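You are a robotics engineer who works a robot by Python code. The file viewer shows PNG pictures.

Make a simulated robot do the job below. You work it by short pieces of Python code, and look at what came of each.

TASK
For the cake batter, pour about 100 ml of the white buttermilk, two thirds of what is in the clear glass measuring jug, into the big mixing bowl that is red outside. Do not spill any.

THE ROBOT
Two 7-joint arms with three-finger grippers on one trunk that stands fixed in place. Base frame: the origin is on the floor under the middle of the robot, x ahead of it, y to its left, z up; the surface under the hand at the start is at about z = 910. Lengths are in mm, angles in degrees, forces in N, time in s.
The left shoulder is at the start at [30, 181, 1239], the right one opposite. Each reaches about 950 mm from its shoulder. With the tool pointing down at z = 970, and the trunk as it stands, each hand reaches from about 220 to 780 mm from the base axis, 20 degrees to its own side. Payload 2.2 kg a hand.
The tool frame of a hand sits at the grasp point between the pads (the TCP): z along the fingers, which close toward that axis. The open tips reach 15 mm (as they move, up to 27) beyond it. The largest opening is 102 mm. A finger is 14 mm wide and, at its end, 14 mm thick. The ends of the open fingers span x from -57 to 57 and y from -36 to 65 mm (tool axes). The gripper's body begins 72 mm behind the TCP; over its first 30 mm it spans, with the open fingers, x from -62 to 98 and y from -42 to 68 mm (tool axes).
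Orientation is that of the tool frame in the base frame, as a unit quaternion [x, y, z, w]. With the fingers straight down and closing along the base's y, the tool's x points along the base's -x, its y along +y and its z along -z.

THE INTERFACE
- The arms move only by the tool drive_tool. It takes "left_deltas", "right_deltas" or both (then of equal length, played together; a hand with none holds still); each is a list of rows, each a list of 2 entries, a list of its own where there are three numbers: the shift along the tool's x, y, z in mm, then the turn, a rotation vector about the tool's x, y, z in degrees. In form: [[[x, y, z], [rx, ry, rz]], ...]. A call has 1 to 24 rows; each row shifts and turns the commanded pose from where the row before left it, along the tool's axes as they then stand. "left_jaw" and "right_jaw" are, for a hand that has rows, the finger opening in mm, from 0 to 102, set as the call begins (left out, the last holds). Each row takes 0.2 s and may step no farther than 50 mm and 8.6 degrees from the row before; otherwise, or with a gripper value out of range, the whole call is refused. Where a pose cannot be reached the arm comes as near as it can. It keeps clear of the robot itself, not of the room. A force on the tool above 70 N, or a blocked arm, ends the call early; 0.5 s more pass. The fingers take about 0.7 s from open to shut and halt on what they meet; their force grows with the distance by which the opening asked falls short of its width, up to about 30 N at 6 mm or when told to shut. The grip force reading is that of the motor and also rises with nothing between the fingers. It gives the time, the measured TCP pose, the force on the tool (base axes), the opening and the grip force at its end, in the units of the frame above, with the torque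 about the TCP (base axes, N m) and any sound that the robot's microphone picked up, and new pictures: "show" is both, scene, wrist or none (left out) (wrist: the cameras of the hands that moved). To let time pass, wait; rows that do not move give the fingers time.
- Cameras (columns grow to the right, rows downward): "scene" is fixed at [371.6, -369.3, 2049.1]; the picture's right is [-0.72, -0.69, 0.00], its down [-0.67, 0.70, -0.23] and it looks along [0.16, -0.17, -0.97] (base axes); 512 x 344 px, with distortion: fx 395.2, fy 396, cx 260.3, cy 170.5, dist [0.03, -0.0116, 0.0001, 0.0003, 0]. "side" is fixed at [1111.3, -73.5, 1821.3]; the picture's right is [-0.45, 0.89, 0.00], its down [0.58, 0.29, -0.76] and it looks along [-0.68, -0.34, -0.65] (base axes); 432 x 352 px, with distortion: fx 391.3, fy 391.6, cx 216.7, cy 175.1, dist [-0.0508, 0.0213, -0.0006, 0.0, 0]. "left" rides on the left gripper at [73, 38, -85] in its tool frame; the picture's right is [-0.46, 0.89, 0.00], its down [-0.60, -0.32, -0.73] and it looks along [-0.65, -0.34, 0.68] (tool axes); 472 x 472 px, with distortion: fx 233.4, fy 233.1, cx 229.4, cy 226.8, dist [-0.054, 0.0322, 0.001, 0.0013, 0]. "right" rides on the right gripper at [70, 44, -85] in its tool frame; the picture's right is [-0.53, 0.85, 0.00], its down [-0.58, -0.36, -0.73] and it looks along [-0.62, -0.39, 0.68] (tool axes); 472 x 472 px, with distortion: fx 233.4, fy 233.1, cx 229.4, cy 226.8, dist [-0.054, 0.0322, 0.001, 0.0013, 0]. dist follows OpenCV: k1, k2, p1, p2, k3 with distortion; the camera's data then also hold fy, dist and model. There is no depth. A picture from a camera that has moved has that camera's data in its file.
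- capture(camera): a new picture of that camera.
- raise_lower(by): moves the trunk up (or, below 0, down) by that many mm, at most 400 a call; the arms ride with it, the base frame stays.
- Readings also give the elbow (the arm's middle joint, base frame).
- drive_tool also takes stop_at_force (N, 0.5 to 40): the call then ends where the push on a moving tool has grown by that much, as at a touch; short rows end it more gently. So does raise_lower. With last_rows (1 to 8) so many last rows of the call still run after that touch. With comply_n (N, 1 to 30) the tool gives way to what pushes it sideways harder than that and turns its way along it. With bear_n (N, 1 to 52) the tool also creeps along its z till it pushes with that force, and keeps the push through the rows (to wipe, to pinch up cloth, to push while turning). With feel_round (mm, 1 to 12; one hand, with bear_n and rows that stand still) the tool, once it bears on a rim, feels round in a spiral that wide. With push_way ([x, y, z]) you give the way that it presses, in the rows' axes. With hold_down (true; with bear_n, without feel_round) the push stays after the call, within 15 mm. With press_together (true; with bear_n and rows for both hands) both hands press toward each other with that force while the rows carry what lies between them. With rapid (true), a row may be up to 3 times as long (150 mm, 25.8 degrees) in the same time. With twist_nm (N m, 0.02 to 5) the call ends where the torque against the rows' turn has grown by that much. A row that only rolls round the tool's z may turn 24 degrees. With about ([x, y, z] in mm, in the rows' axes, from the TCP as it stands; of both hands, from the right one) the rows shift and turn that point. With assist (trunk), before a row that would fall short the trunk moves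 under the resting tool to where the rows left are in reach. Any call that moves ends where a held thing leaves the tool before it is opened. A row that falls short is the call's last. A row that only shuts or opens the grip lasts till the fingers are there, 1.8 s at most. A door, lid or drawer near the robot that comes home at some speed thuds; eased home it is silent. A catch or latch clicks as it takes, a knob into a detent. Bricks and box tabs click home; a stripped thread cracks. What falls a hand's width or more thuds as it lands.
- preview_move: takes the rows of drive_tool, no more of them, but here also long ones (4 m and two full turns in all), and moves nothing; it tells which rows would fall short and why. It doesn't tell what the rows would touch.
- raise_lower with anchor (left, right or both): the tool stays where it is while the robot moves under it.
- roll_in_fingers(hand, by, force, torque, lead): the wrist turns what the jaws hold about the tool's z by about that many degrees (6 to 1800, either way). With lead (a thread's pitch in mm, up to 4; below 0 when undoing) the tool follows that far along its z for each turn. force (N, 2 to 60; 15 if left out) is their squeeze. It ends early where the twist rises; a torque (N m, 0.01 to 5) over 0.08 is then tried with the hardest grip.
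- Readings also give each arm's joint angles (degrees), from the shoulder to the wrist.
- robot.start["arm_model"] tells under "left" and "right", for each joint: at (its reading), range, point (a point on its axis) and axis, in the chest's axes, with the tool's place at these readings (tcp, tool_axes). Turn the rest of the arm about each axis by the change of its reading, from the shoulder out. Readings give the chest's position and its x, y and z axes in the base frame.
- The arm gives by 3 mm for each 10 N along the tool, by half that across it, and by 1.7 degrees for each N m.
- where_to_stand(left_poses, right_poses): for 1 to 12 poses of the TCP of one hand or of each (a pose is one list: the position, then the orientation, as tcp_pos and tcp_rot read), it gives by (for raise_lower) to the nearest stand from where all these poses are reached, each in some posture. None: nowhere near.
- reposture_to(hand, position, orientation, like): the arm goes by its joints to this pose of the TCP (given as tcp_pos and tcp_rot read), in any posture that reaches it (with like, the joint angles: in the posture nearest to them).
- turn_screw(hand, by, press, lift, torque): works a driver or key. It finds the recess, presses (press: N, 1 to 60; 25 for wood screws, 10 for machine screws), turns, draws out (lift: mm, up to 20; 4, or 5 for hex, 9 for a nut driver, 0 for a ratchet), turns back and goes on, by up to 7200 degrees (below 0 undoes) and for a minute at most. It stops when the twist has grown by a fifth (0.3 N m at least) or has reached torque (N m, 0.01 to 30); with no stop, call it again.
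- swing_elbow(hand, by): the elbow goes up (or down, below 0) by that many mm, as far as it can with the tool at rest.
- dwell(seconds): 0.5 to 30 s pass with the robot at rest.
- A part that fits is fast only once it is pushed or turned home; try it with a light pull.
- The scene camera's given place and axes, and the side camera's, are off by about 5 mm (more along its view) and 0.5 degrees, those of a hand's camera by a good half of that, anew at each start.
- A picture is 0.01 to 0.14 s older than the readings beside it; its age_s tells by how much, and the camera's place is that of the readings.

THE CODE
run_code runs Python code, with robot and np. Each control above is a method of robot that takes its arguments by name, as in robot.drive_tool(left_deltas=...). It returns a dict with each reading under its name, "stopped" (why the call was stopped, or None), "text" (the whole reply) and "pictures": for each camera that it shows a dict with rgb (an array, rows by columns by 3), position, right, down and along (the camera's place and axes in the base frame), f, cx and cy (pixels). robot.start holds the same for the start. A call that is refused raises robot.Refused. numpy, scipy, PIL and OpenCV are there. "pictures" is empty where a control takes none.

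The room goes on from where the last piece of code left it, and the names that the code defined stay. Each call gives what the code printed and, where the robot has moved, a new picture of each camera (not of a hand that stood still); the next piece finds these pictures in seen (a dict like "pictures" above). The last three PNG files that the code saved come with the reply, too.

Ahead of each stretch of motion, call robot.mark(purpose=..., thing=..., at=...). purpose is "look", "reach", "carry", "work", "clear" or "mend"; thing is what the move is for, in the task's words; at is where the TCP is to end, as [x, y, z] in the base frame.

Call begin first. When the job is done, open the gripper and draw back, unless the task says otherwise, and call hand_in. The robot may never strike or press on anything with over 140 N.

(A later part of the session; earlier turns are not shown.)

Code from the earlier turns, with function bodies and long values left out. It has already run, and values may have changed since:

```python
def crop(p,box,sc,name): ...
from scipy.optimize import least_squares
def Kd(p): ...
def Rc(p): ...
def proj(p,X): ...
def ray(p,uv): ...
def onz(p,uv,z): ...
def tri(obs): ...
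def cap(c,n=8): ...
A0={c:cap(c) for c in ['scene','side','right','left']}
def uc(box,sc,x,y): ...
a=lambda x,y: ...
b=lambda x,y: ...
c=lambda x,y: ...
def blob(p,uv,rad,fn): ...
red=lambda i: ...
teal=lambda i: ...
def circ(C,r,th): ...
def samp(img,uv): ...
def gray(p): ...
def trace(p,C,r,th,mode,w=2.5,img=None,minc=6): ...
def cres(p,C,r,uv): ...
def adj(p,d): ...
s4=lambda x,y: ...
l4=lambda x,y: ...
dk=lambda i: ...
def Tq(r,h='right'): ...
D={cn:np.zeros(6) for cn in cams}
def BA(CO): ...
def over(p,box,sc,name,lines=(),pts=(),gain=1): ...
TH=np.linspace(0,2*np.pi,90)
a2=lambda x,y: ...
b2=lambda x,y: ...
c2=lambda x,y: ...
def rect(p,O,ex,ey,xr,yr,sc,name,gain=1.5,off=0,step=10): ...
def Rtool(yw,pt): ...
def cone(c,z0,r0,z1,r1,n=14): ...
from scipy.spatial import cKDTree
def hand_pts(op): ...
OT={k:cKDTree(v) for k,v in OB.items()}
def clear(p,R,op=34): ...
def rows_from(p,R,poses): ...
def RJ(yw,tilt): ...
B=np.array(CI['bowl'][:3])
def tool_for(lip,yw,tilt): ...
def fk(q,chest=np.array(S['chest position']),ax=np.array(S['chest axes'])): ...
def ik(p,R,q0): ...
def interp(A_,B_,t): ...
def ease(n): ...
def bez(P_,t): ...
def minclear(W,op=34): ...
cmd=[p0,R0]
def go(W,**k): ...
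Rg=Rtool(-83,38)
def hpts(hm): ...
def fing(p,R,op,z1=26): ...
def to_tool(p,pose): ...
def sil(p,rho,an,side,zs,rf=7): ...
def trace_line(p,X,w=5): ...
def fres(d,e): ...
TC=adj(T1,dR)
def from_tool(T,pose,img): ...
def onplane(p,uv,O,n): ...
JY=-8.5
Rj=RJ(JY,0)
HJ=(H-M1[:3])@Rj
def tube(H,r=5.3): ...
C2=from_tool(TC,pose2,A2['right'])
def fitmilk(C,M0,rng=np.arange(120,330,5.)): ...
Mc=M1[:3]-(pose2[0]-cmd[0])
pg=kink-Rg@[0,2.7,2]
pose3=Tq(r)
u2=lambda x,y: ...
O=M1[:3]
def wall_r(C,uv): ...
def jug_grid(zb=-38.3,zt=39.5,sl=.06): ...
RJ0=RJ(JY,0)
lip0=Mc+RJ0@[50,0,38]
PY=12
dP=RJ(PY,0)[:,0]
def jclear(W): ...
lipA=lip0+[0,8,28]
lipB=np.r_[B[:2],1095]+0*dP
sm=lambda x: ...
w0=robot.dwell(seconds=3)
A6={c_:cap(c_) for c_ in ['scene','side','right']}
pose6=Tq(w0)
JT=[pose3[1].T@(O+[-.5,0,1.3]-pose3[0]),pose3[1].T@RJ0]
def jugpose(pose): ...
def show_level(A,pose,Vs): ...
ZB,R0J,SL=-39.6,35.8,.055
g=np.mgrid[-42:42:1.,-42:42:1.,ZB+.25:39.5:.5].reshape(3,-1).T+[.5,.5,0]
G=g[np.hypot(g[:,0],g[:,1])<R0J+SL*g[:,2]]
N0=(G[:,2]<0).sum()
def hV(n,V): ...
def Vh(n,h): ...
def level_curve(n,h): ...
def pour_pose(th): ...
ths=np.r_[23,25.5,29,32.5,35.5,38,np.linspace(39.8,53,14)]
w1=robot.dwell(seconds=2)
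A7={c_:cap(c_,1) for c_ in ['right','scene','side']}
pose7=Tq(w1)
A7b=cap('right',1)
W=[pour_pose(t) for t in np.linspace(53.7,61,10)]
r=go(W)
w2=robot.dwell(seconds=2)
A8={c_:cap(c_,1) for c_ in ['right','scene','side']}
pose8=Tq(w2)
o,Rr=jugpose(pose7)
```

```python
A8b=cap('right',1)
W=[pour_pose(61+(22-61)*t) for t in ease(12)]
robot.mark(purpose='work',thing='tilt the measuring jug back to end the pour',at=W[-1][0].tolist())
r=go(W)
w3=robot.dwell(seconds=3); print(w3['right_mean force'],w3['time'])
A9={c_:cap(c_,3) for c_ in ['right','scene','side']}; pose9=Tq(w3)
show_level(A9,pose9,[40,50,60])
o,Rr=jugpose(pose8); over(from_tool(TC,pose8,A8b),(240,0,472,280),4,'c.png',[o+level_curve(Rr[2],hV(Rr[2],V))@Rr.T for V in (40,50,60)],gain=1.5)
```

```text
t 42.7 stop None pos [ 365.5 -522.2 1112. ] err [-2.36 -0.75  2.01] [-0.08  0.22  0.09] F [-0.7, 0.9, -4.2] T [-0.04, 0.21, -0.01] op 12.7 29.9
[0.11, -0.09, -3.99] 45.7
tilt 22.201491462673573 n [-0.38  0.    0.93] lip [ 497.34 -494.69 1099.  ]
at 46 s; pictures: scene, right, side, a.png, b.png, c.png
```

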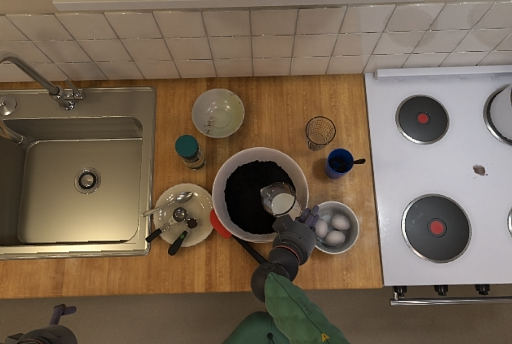

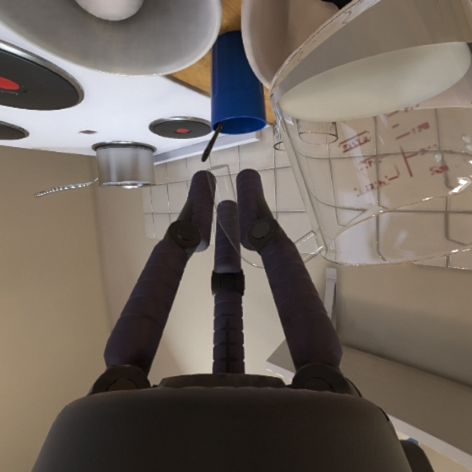

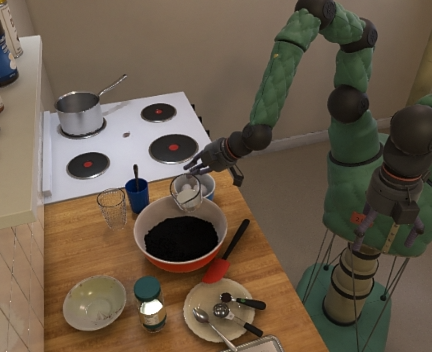

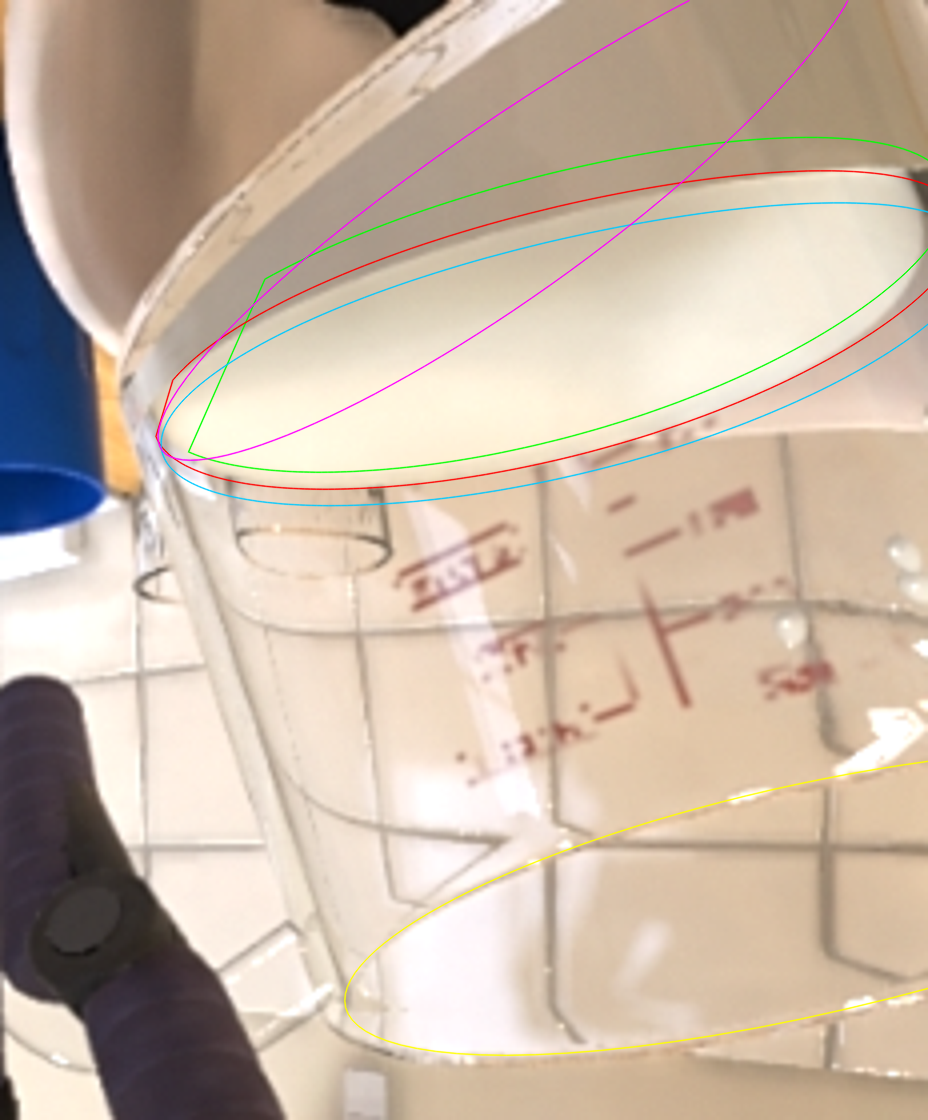

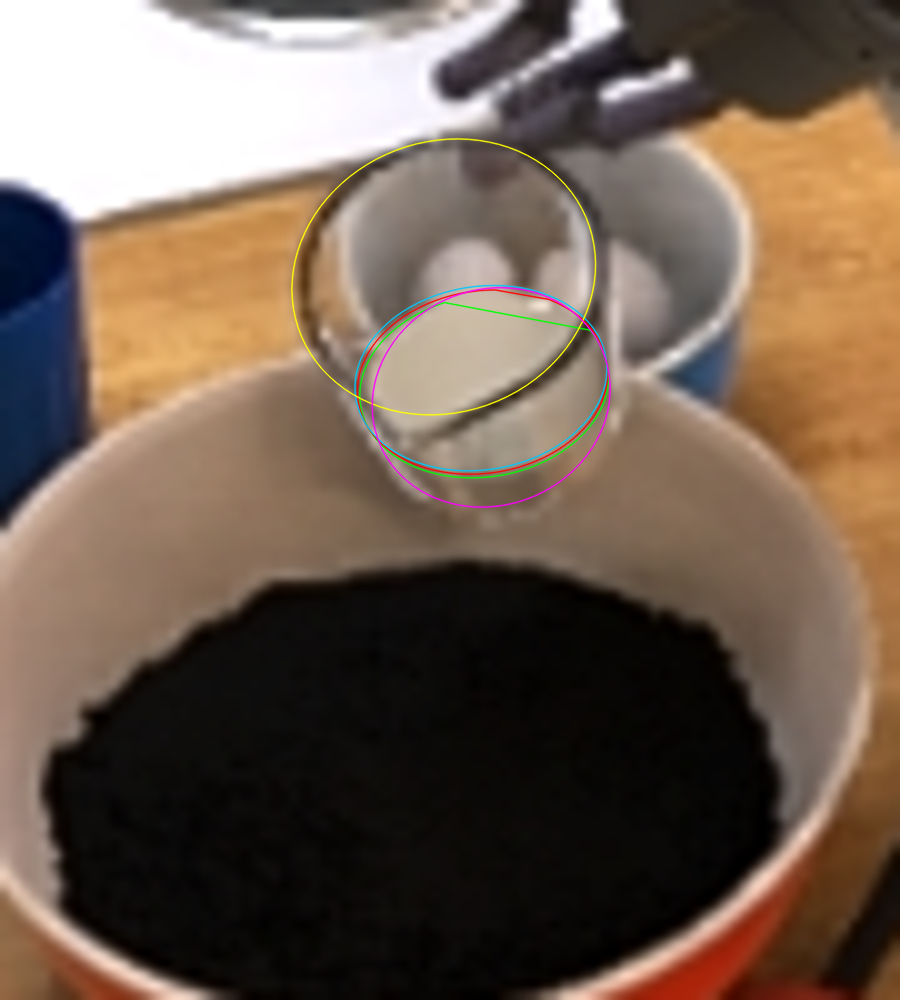

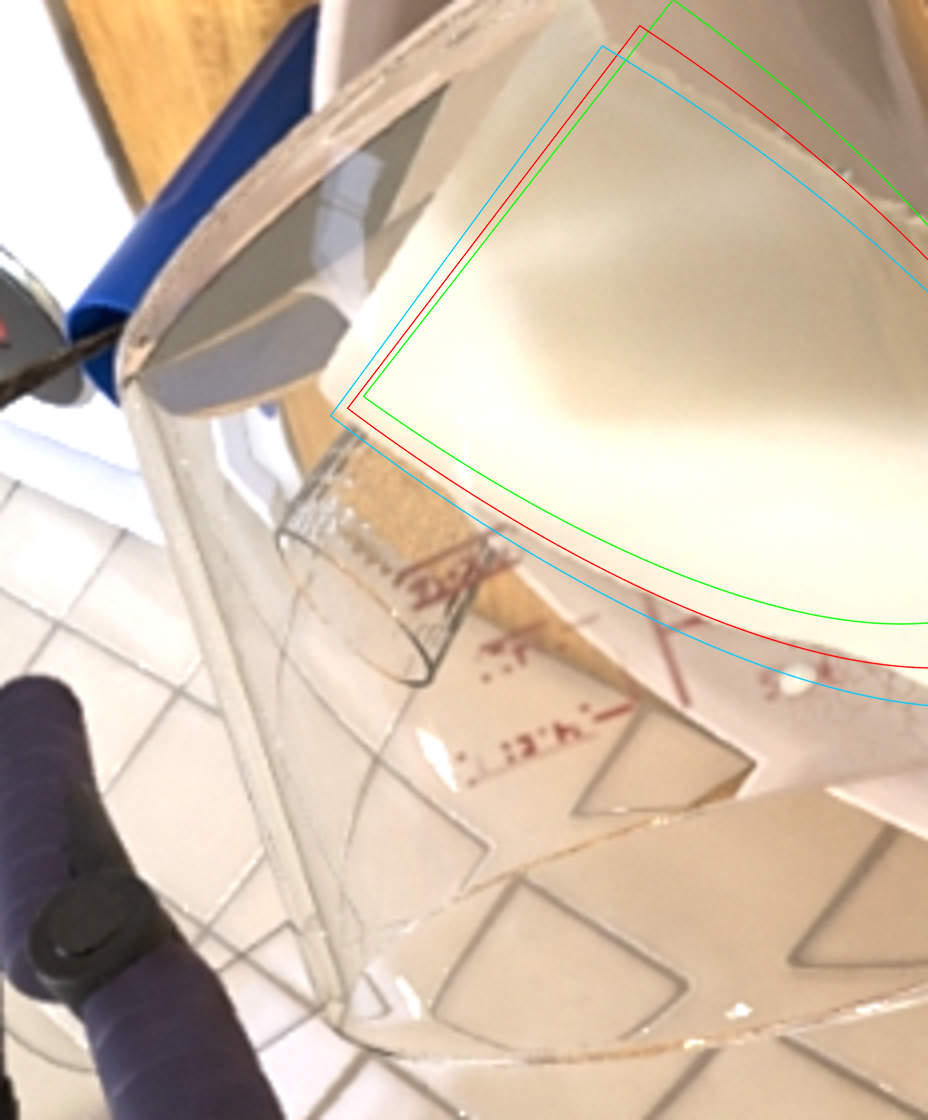

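```python
z4=lambda x,y:uc((240,0),4,x,y)
CJ=to_tool(TC,JT)   # camera in jug frame
uv=np.array([z4(*q) for q in [(443,88),(380,132),(320,182),(260,240),(200,305),(160,352),(146,385),(170,412),(205,416),(250,405)]])
s=least_squares(lambda x:cres(CJ,[0,0,x[0]],x[1],uv),[-41,34]); print('floor',s.x,s.fun)
s=least_squares(lambda x:cres(CJ,[x[2],x[3],x[0]],34,uv),[-41,34,0,0]); print('floor',s.x,s.fun)
uv2=np.array([u2(*q) for q in [(640,3),(580,52),(520,108),(470,160),(430,208),(400,255)]])
for rb in [33.5,34.5,35.5]:
    s=least_squares(lambda x:cres(C2,O+[0,0,x[0]],rb,uv2),[-40]); print(rb,s.x,s.fun)
over(C2,(240,0,472,210),4,'a.png',[circ(O+[0,0,-39.6],33.6,TH),circ(O+[0,0,-42.5],33.5,TH),circ(O+[0,0,-45.5],35.5,TH)],gain=1.5)
im=np.concatenate([A0['scene']['rgb'][130:260,190:330],A9['scene']['rgb'][130:260,190:330]],1); crop(np.clip(im*1.5,0,255).astype(np.uint8),(0,0,280,130),6,'b.png')
```

```text
floor [-43.52  32.46] [ 0.76  0.05  0.18  0.72  0.63 -1.15 -1.84  0.75  0.37  0.47]
floor [ -47.77 -872.27    4.46  -11.93] [-0.16 -0.47 -0.    0.85  1.07 -0.5  -1.09  0.81 -0.07 -0.2 ]
33.5 [-43.42] [-0.09  0.22  0.48  0.27 -0.29 -0.98]
34.5 [-42.87] [-0.18  0.09  0.38  0.25 -0.16 -0.55]
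35.5 [-42.32] [-0.27 -0.03  0.28  0.23 -0.04 -0.17]
at 46 s; pictures: a.png, b.png
```

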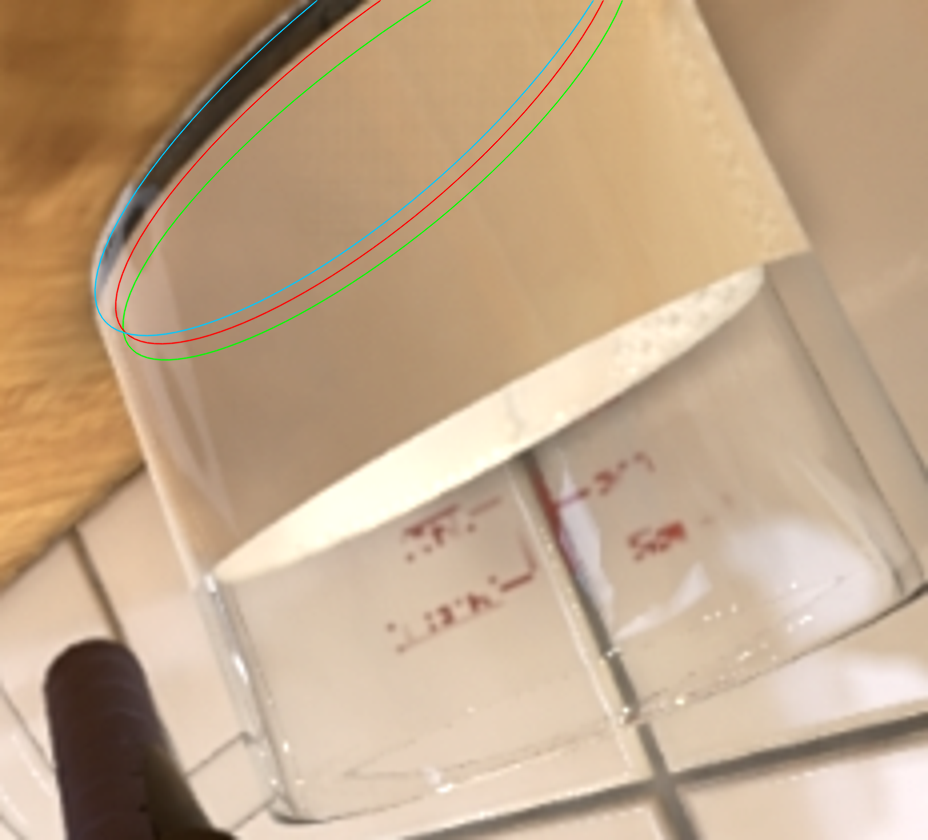

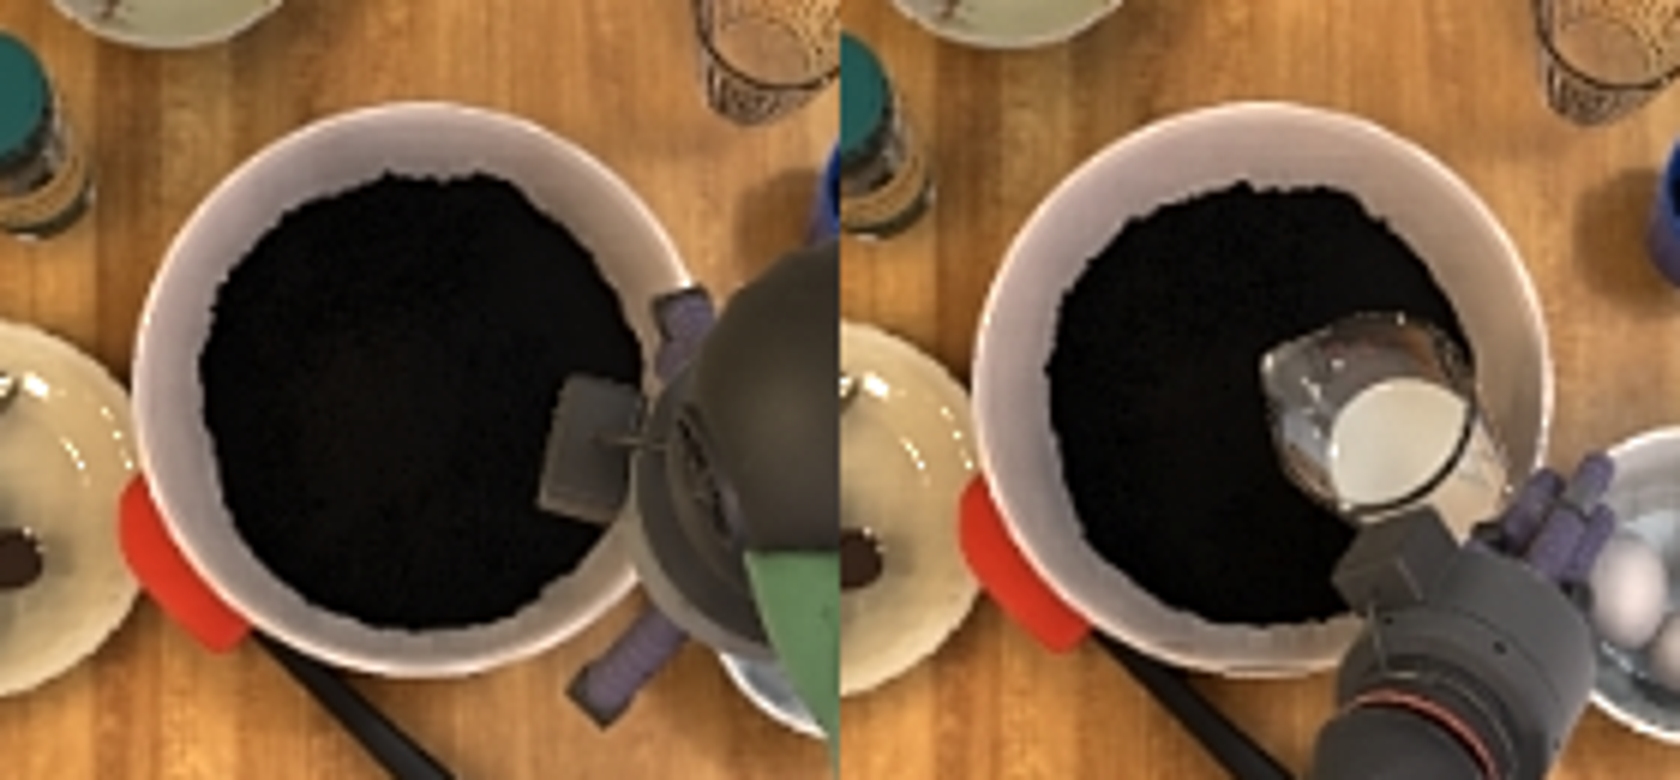

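```python
A9r=cap('right',10)
def ell(n,zc,r0,sl,t,d=(0,0)):
    c_=np.cos(t)*n[0]+np.sin(t)*n[1]; z=(zc*n[2]-r0*c_)/(n[2]+sl*c_); r_=r0+sl*z; return np.c_[d[0]+r_*np.cos(t),d[1]+r_*np.sin(t),z]
def trace_curve(img,X,X2,w=4,minc=4):
    u=proj(CJ,X); t=proj(CJ,X2)-u; t/=np.linalg.norm(t,axis=1)[:,None]; n=np.c_[t[:,1],-t[:,0]]; n*=np.sign(((u-proj(CJ,X.mean(0)))*n).sum(1))[:,None]
    s=np.arange(-w,w+.01,.05); U=u[:,None]+n[:,None]*s[None,:,None]; sc=samp(img,U-.8*n[:,None])-samp(img,U+.8*n[:,None]); k=sc.argmax(1)
    ok=(sc.max(1)>minc)&(k>0)&(k<len(s)-1)&(u[:,0]<466)&(u[:,1]>4); return U[np.arange(len(k)),k][ok]
def dcurve(uv,X):
    u=proj(CJ,X); i=cKDTree(u[:-1]).query(uv)[1]; t=u[i+1]-u[i]; t/=np.linalg.norm(t,axis=1)[:,None]; e=uv-u[i]; return e[:,0]*t[:,1]-e[:,1]*t[:,0]
n6=jugpose(pose6)[1][2]; n9=jugpose(pose9)[1][2]; tt=np.linspace(0,2*np.pi,120); tf=np.linspace(0,2*np.pi,2000)
ch=lambda A:2*A['f32'][...,1]-1.3*A['f32'][...,0]
e6=trace_curve(ch(A6['right']),ell(n6,0,35.8,.068,tt),ell(n6,0,35.8,.068,tt+1e-3)); e9=trace_curve(ch(A9r),ell(n9,-26,35.8,.068,tt),ell(n9,-26,35.8,.068,tt+1e-3))
def f(x): return np.r_[dcurve(e6,ell(n6,x[0],35.8,x[5],tf,x[3:5])),dcurve(e9,ell(n9,x[1],35.8,x[5],tf,x[3:5])),dcurve(uv,ell([0,0,1],x[2],35.8,x[5],tf,x[3:5])),(x[5]-.068)*100]
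s=least_squares(f,[0,-26,-43,0,0,.068],loss='soft_l1',f_scale=.4,diff_step=None); x=s.x; print(x,x[5],len(e6),len(e9),np.median(np.abs(s.fun)))
for zb in [x[2],x[2]+1]:
    g=np.mgrid[-42:42:1.,-42:42:1.,zb+.125:39.5:.25].reshape(3,-1).T+[.5,.5,0]; G2=g[np.hypot(g[:,0],g[:,1])<35.8+x[5]*g[:,2]]
    v6=((G2@n6)<x[0]*n6[2]).sum()/4000; v9=((G2@n9)<x[1]*n9[2]).sum()/4000; print(zb,v6,v9,v6-v9,1-v9/v6,150*(1-v9/v6))
q=dict(CJ); q['rgb']=A9r['rgb']; over(q,(260,0,472,150),5,'a.png',[ell(n9,x[1],35.8,x[5],tt,x[3:5]),ell([0,0,1],x[2],35.8,x[5],tt,x[3:5])],e9,gain=1.5)
```

```text
[  0.53 -25.87 -43.31   0.01   0.3    0.07] 0.07208006543850609 91 104 0.5869559475174271
-43.30848270821237 162.58775 61.524 101.06375 0.621595107872518 93.2392661808777
-42.30848270821237 159.21375 58.15 101.06375 0.6347677257774533 95.215158866618
at 46 s; pictures: a.png
```

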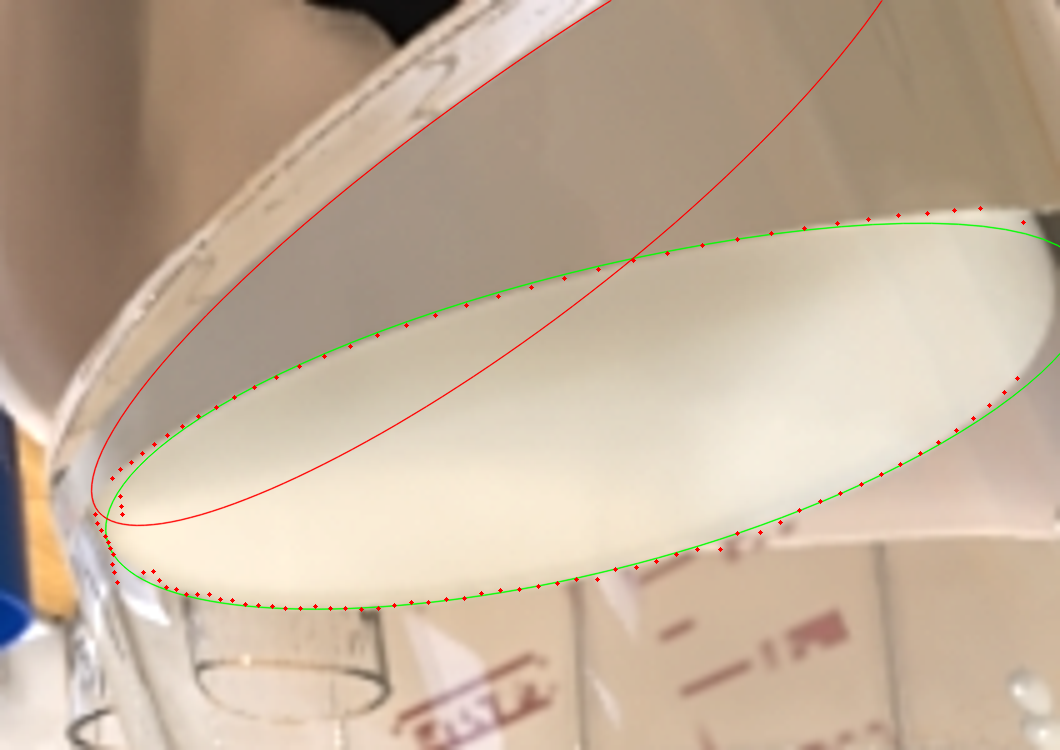

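```python
lipE=lip0+[0,2,7]
W=[tool_for(bez([lipE,lipE+[5,10,190],lipA+[-30,50,155],lipB+[50,-80,70],lipB],t),JY+(PY-JY)*sm((t-.2)/.8),22*sm((t-.72)/.28)) for t in 1-ease(24)]
mc,jc=minclear(W,14),jclear(W); print(mc,jc); assert min(jc['bowl'],mc['bowl'])>15 and mc['tum']>10
robot.mark(purpose='carry',thing='glass measuring jug back to its place',at=(pg+[0,2,0]).tolist())
r=go(W); print(r['right_joint angles'])
```

```text
{'tum': 11.6, 'bowl': 30.0, 'blue': 91.3, 'spoon': 137.0, 'sbowl': 40.9, 'jar': 137.5, 'top': np.float64(21.7)} {'tum': np.float64(54.1), 'bowl': np.float64(32.0), 'blue': np.float64(102.2), 'spoon': np.float64(158.7), 'sbowl': np.float64(101.8), 'jar': np.float64(178.5), 'wall': np.float64(8.0), 'zend': np.float64(917.2)}
t 51.7 stop None pos [ 599.8 -782.7  967.9] err [-2.83  0.14  3.52] [0.18 0.01 0.21] F [1.0, -0.4, -3.5] T [0.07, 0.27, -0.03] op 12.5 29.9
[38.8, 60.8, 22.3, 21.4, -78.9, 43.4, 89.8]
at 52 s; pictures: scene, right, side
```

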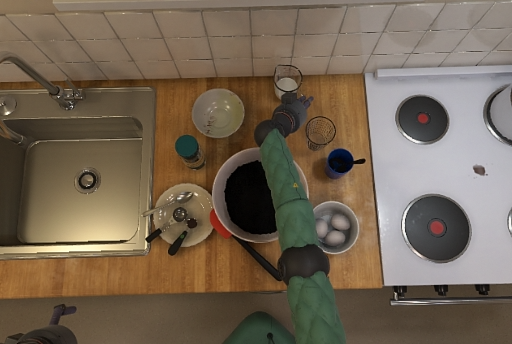

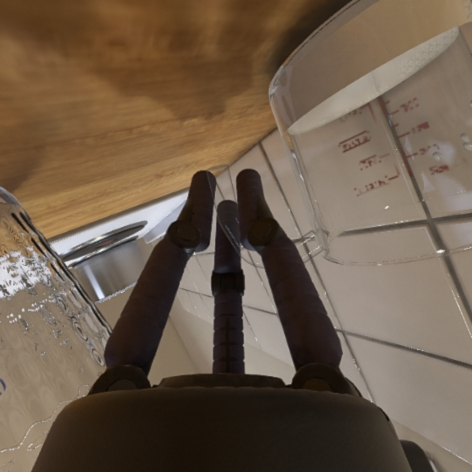

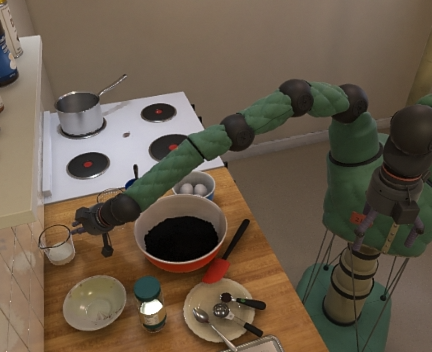

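```python
pE=cmd[0].copy()
W=[(pE+[.5*min(1,d/6),0,-d],Rg) for d in [2,4.5,6.5,8,9,10,10.8]]
r=go(W,stop_at_force=3); print(r['text'])
```

```text
t 53.9 stop stopped in row 7 (right hand): the force on the tool changed by as much as was asked; the commanded pose now lies on the row's line, as far along as the tool got pos [ 600.4 -782.6  959.3] err [-2.73  0.24  5.72] [-0.11 -0.   -0.33] F [0.3, -1.4, -1.2] T [-0.01, 0.1, 0.0] op 12.5 29.9
time: 53.9
left_tcp_pos: [528.5, -22.6, 1261.6]
left_tcp_rot: [0.0, 1.0, 0.001, -0.001]
left_wrist_force: [-0.8, -0.3, 0.9]
left_ft_torque: [0.0, -0.01, -0.02]
left_opening: 100.1
left_grasp_force: 0.0
left_joint angles: [-29.2, 30.1, 8.0, 78.1, -18.1, 74.6, 35.7]
left_elbow: [239.0, 172.7, 1548.1]
right_tcp_pos: [600.4, -782.6, 959.3]
right_tcp_rot: [0.597, 0.671, -0.292, 0.328]
right_wrist_force: [0.3, -1.4, -1.2]
right_ft_torque: [-0.01, 0.1, 0.0]
right_opening: 12.5
right_grasp_force: 29.9
right_joint angles: [38.9, 62.8, 21.5, 20.2, -79.2, 43.6, 90.3]
right_elbow: [307.2, -415.5, 1225.4]
right joints allow a turn about the tool's z of: [90.0, -270.0]
trunk travel left (down, up): [-324.0, 216.0]
chest position: [5.4, -2.8, 1238.8]
chest axes: [[1.0, 0.0, -0.0037], [0.0, 1.0, 0.0024], [0.0037, -0.0024, 1.0]]
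stopped in row 7 (right hand): the force on the tool changed by as much as was asked; the commanded pose now lies on the row's line, as far along as the tool got
at 54 s; pictures: scene, right, side
```

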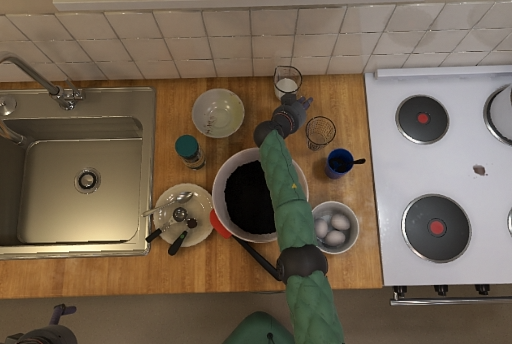

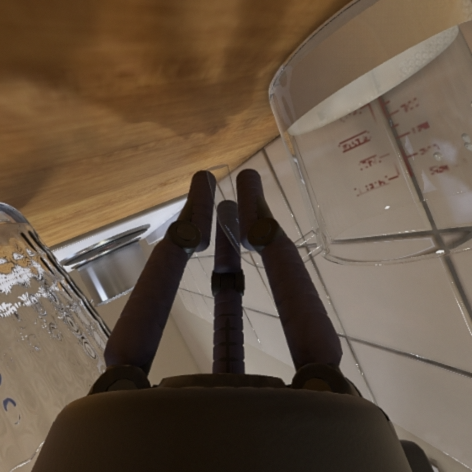

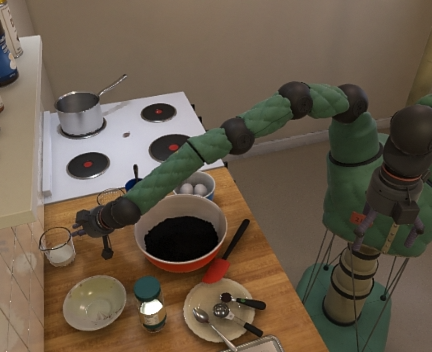

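```python
ps=cmd[0].copy(); zt=Rg[:,2]
pa=ps-44*zt; pf=pa+[0,50,190]
robot.mark(purpose='clear',thing='glass measuring jug',at=pf.tolist())
r=go([tuple(cmd)],right_jaw=34)
assert r['right_opening']>28
OT['handle']=cKDTree(tube(Mc+(ps-pg)+HJ@Rj.T)); OT['jug']=cKDTree(cone(Mc+(ps-pg),911,38,995,42.5))
W=[(ps-d*zt,Rg) for d in [3,9,17,26,35]]+[(bez([ps-35*zt,ps-47*zt,pa+[16,0,45],pa+[12,0,130],pf],t),Rg) for t in [.12,.24,.36,.48,.6,.71,.81,.89,.95,.985,1]]
mc=minclear(W,33); print(mc); assert min(mc.values())>3
r=go(W)
AE={c_:cap(c_,4) for c_ in ['scene','side']}
im=np.concatenate([A0['scene']['rgb'][50:290,140:380],AE['scene']['rgb'][50:290,140:380]],1); crop(np.clip(im*1.3,0,255).astype(np.uint8),(0,0,480,240),4,'a.png')
im=np.concatenate([A0['side']['rgb'][150:350,25:275],AE['side']['rgb'][150:350,25:275]],1); crop(np.clip(im*1.3,0,255).astype(np.uint8),(0,0,500,200),4,'b.png')
```

```text
t 54.6 stop None pos [ 600.8 -782.8  959.7] err [-2.33  0.04  6.12] [-0.01  0.04 -0.44] F [0.4, 0.0, 0.2] T [0.04, -0.01, 0.02] op 31.4 0.0
{'tum': 13.9, 'bowl': 16.0, 'blue': 109.7, 'spoon': 153.5, 'sbowl': 37.5, 'jar': 112.9, 'handle': 5.1, 'jug': 8.2, 'top': np.float64(6.9)}
t 58.3 stop None pos [ 597.  -697.5 1176.8] err [-1.91  0.92  6.13] [-0.01  0.04 -0.44] F [1.0, 0.5, -0.1] T [-0.01, 0.02, 0.0] op 31.4 0.0
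at 58 s; pictures: scene, right, side, a.png, b.png
```

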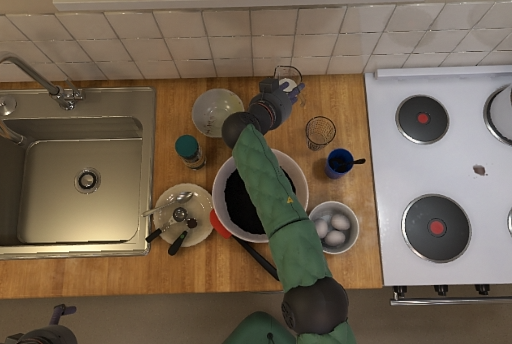

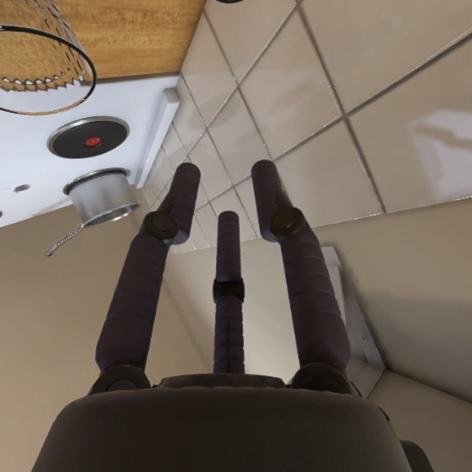

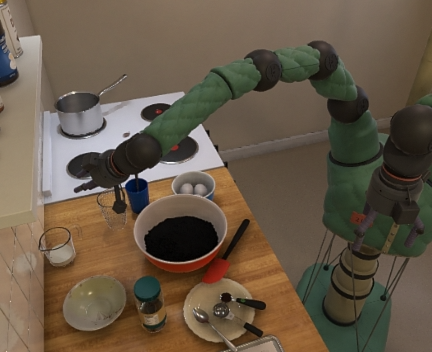

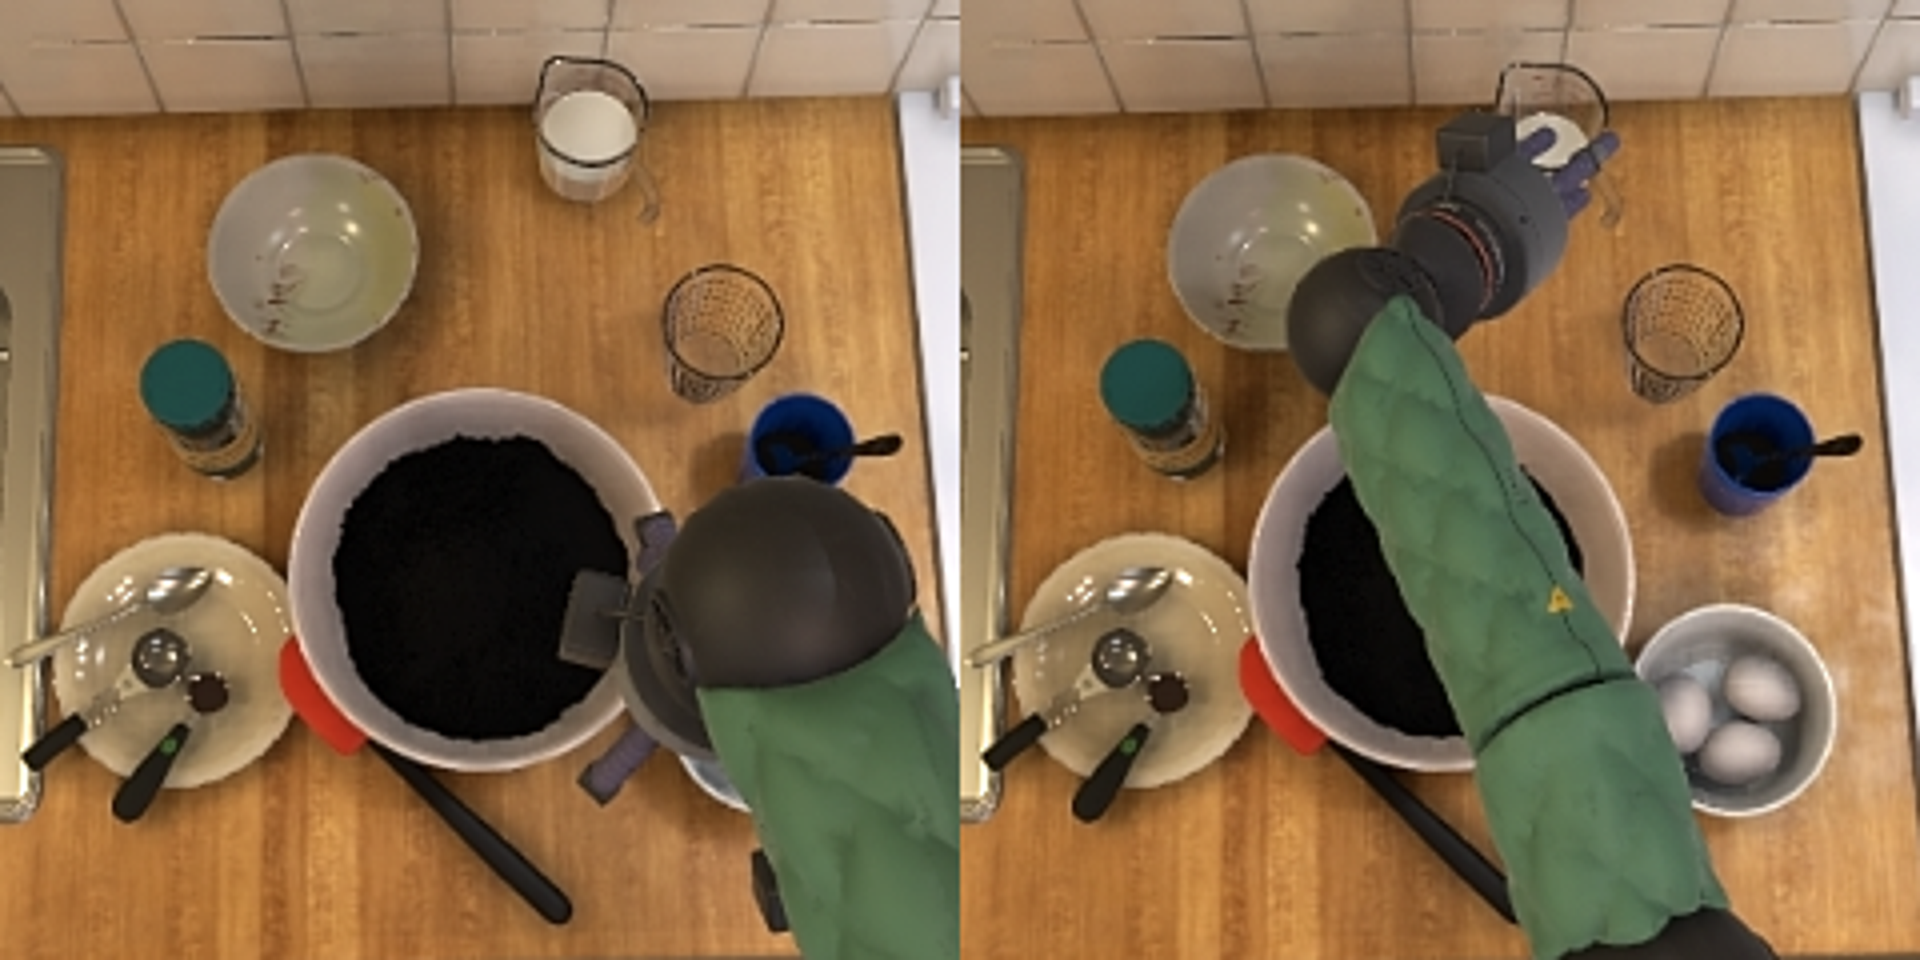

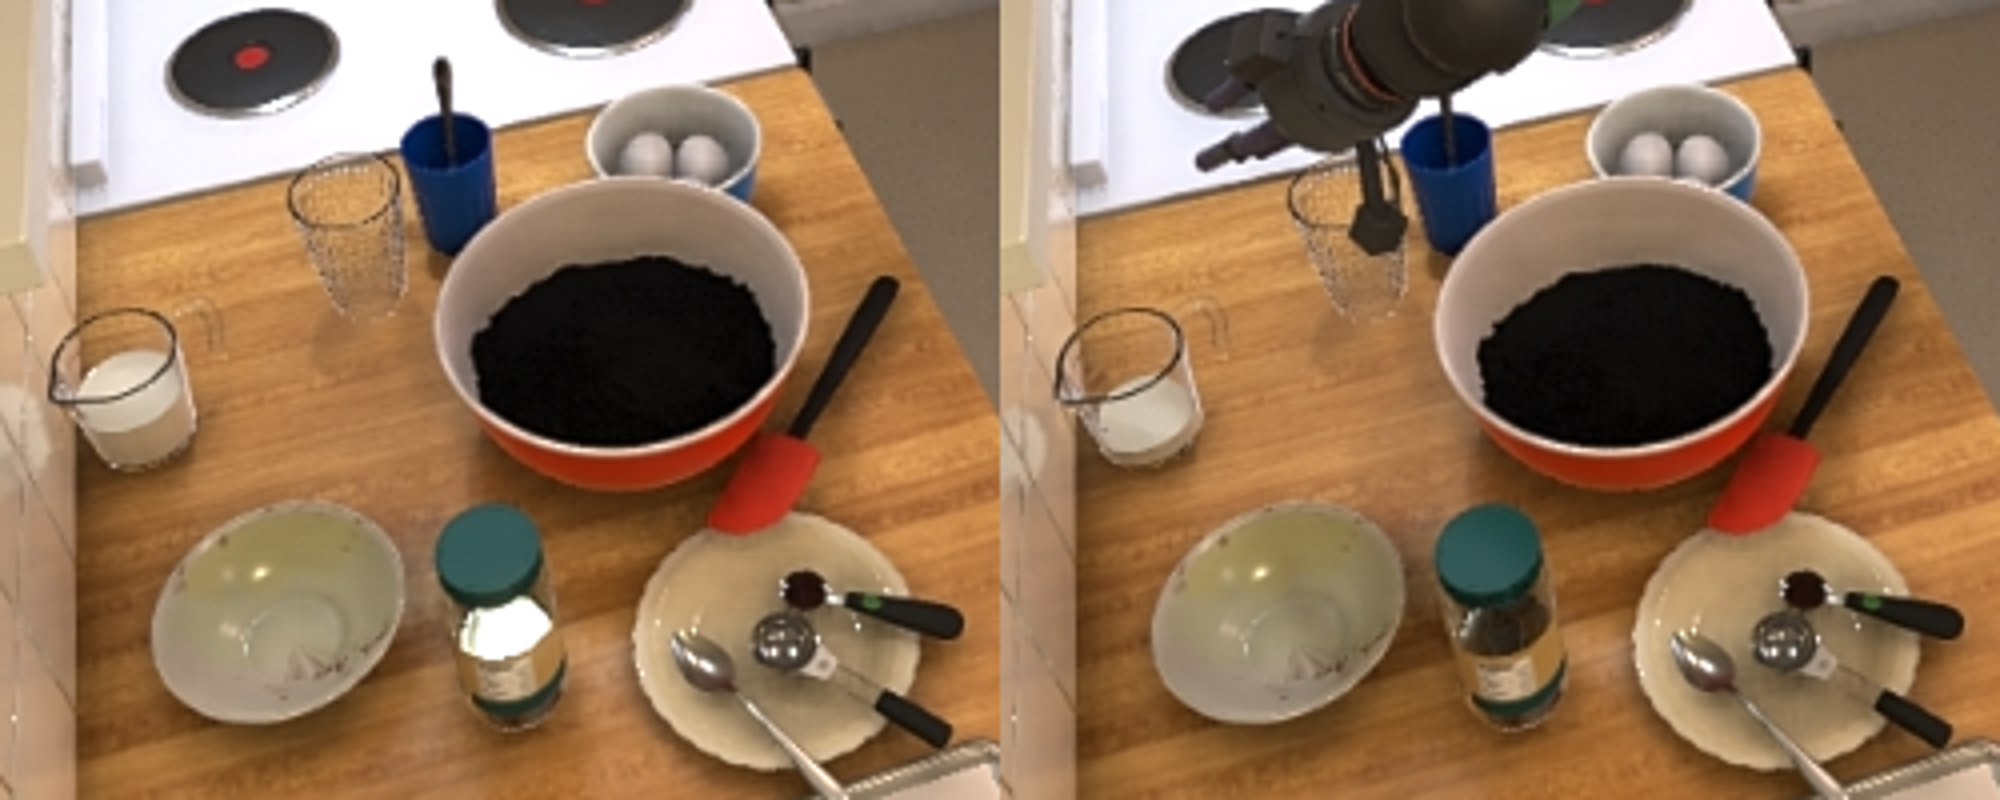

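Request:
hand_in()

```text
Handed in.
```

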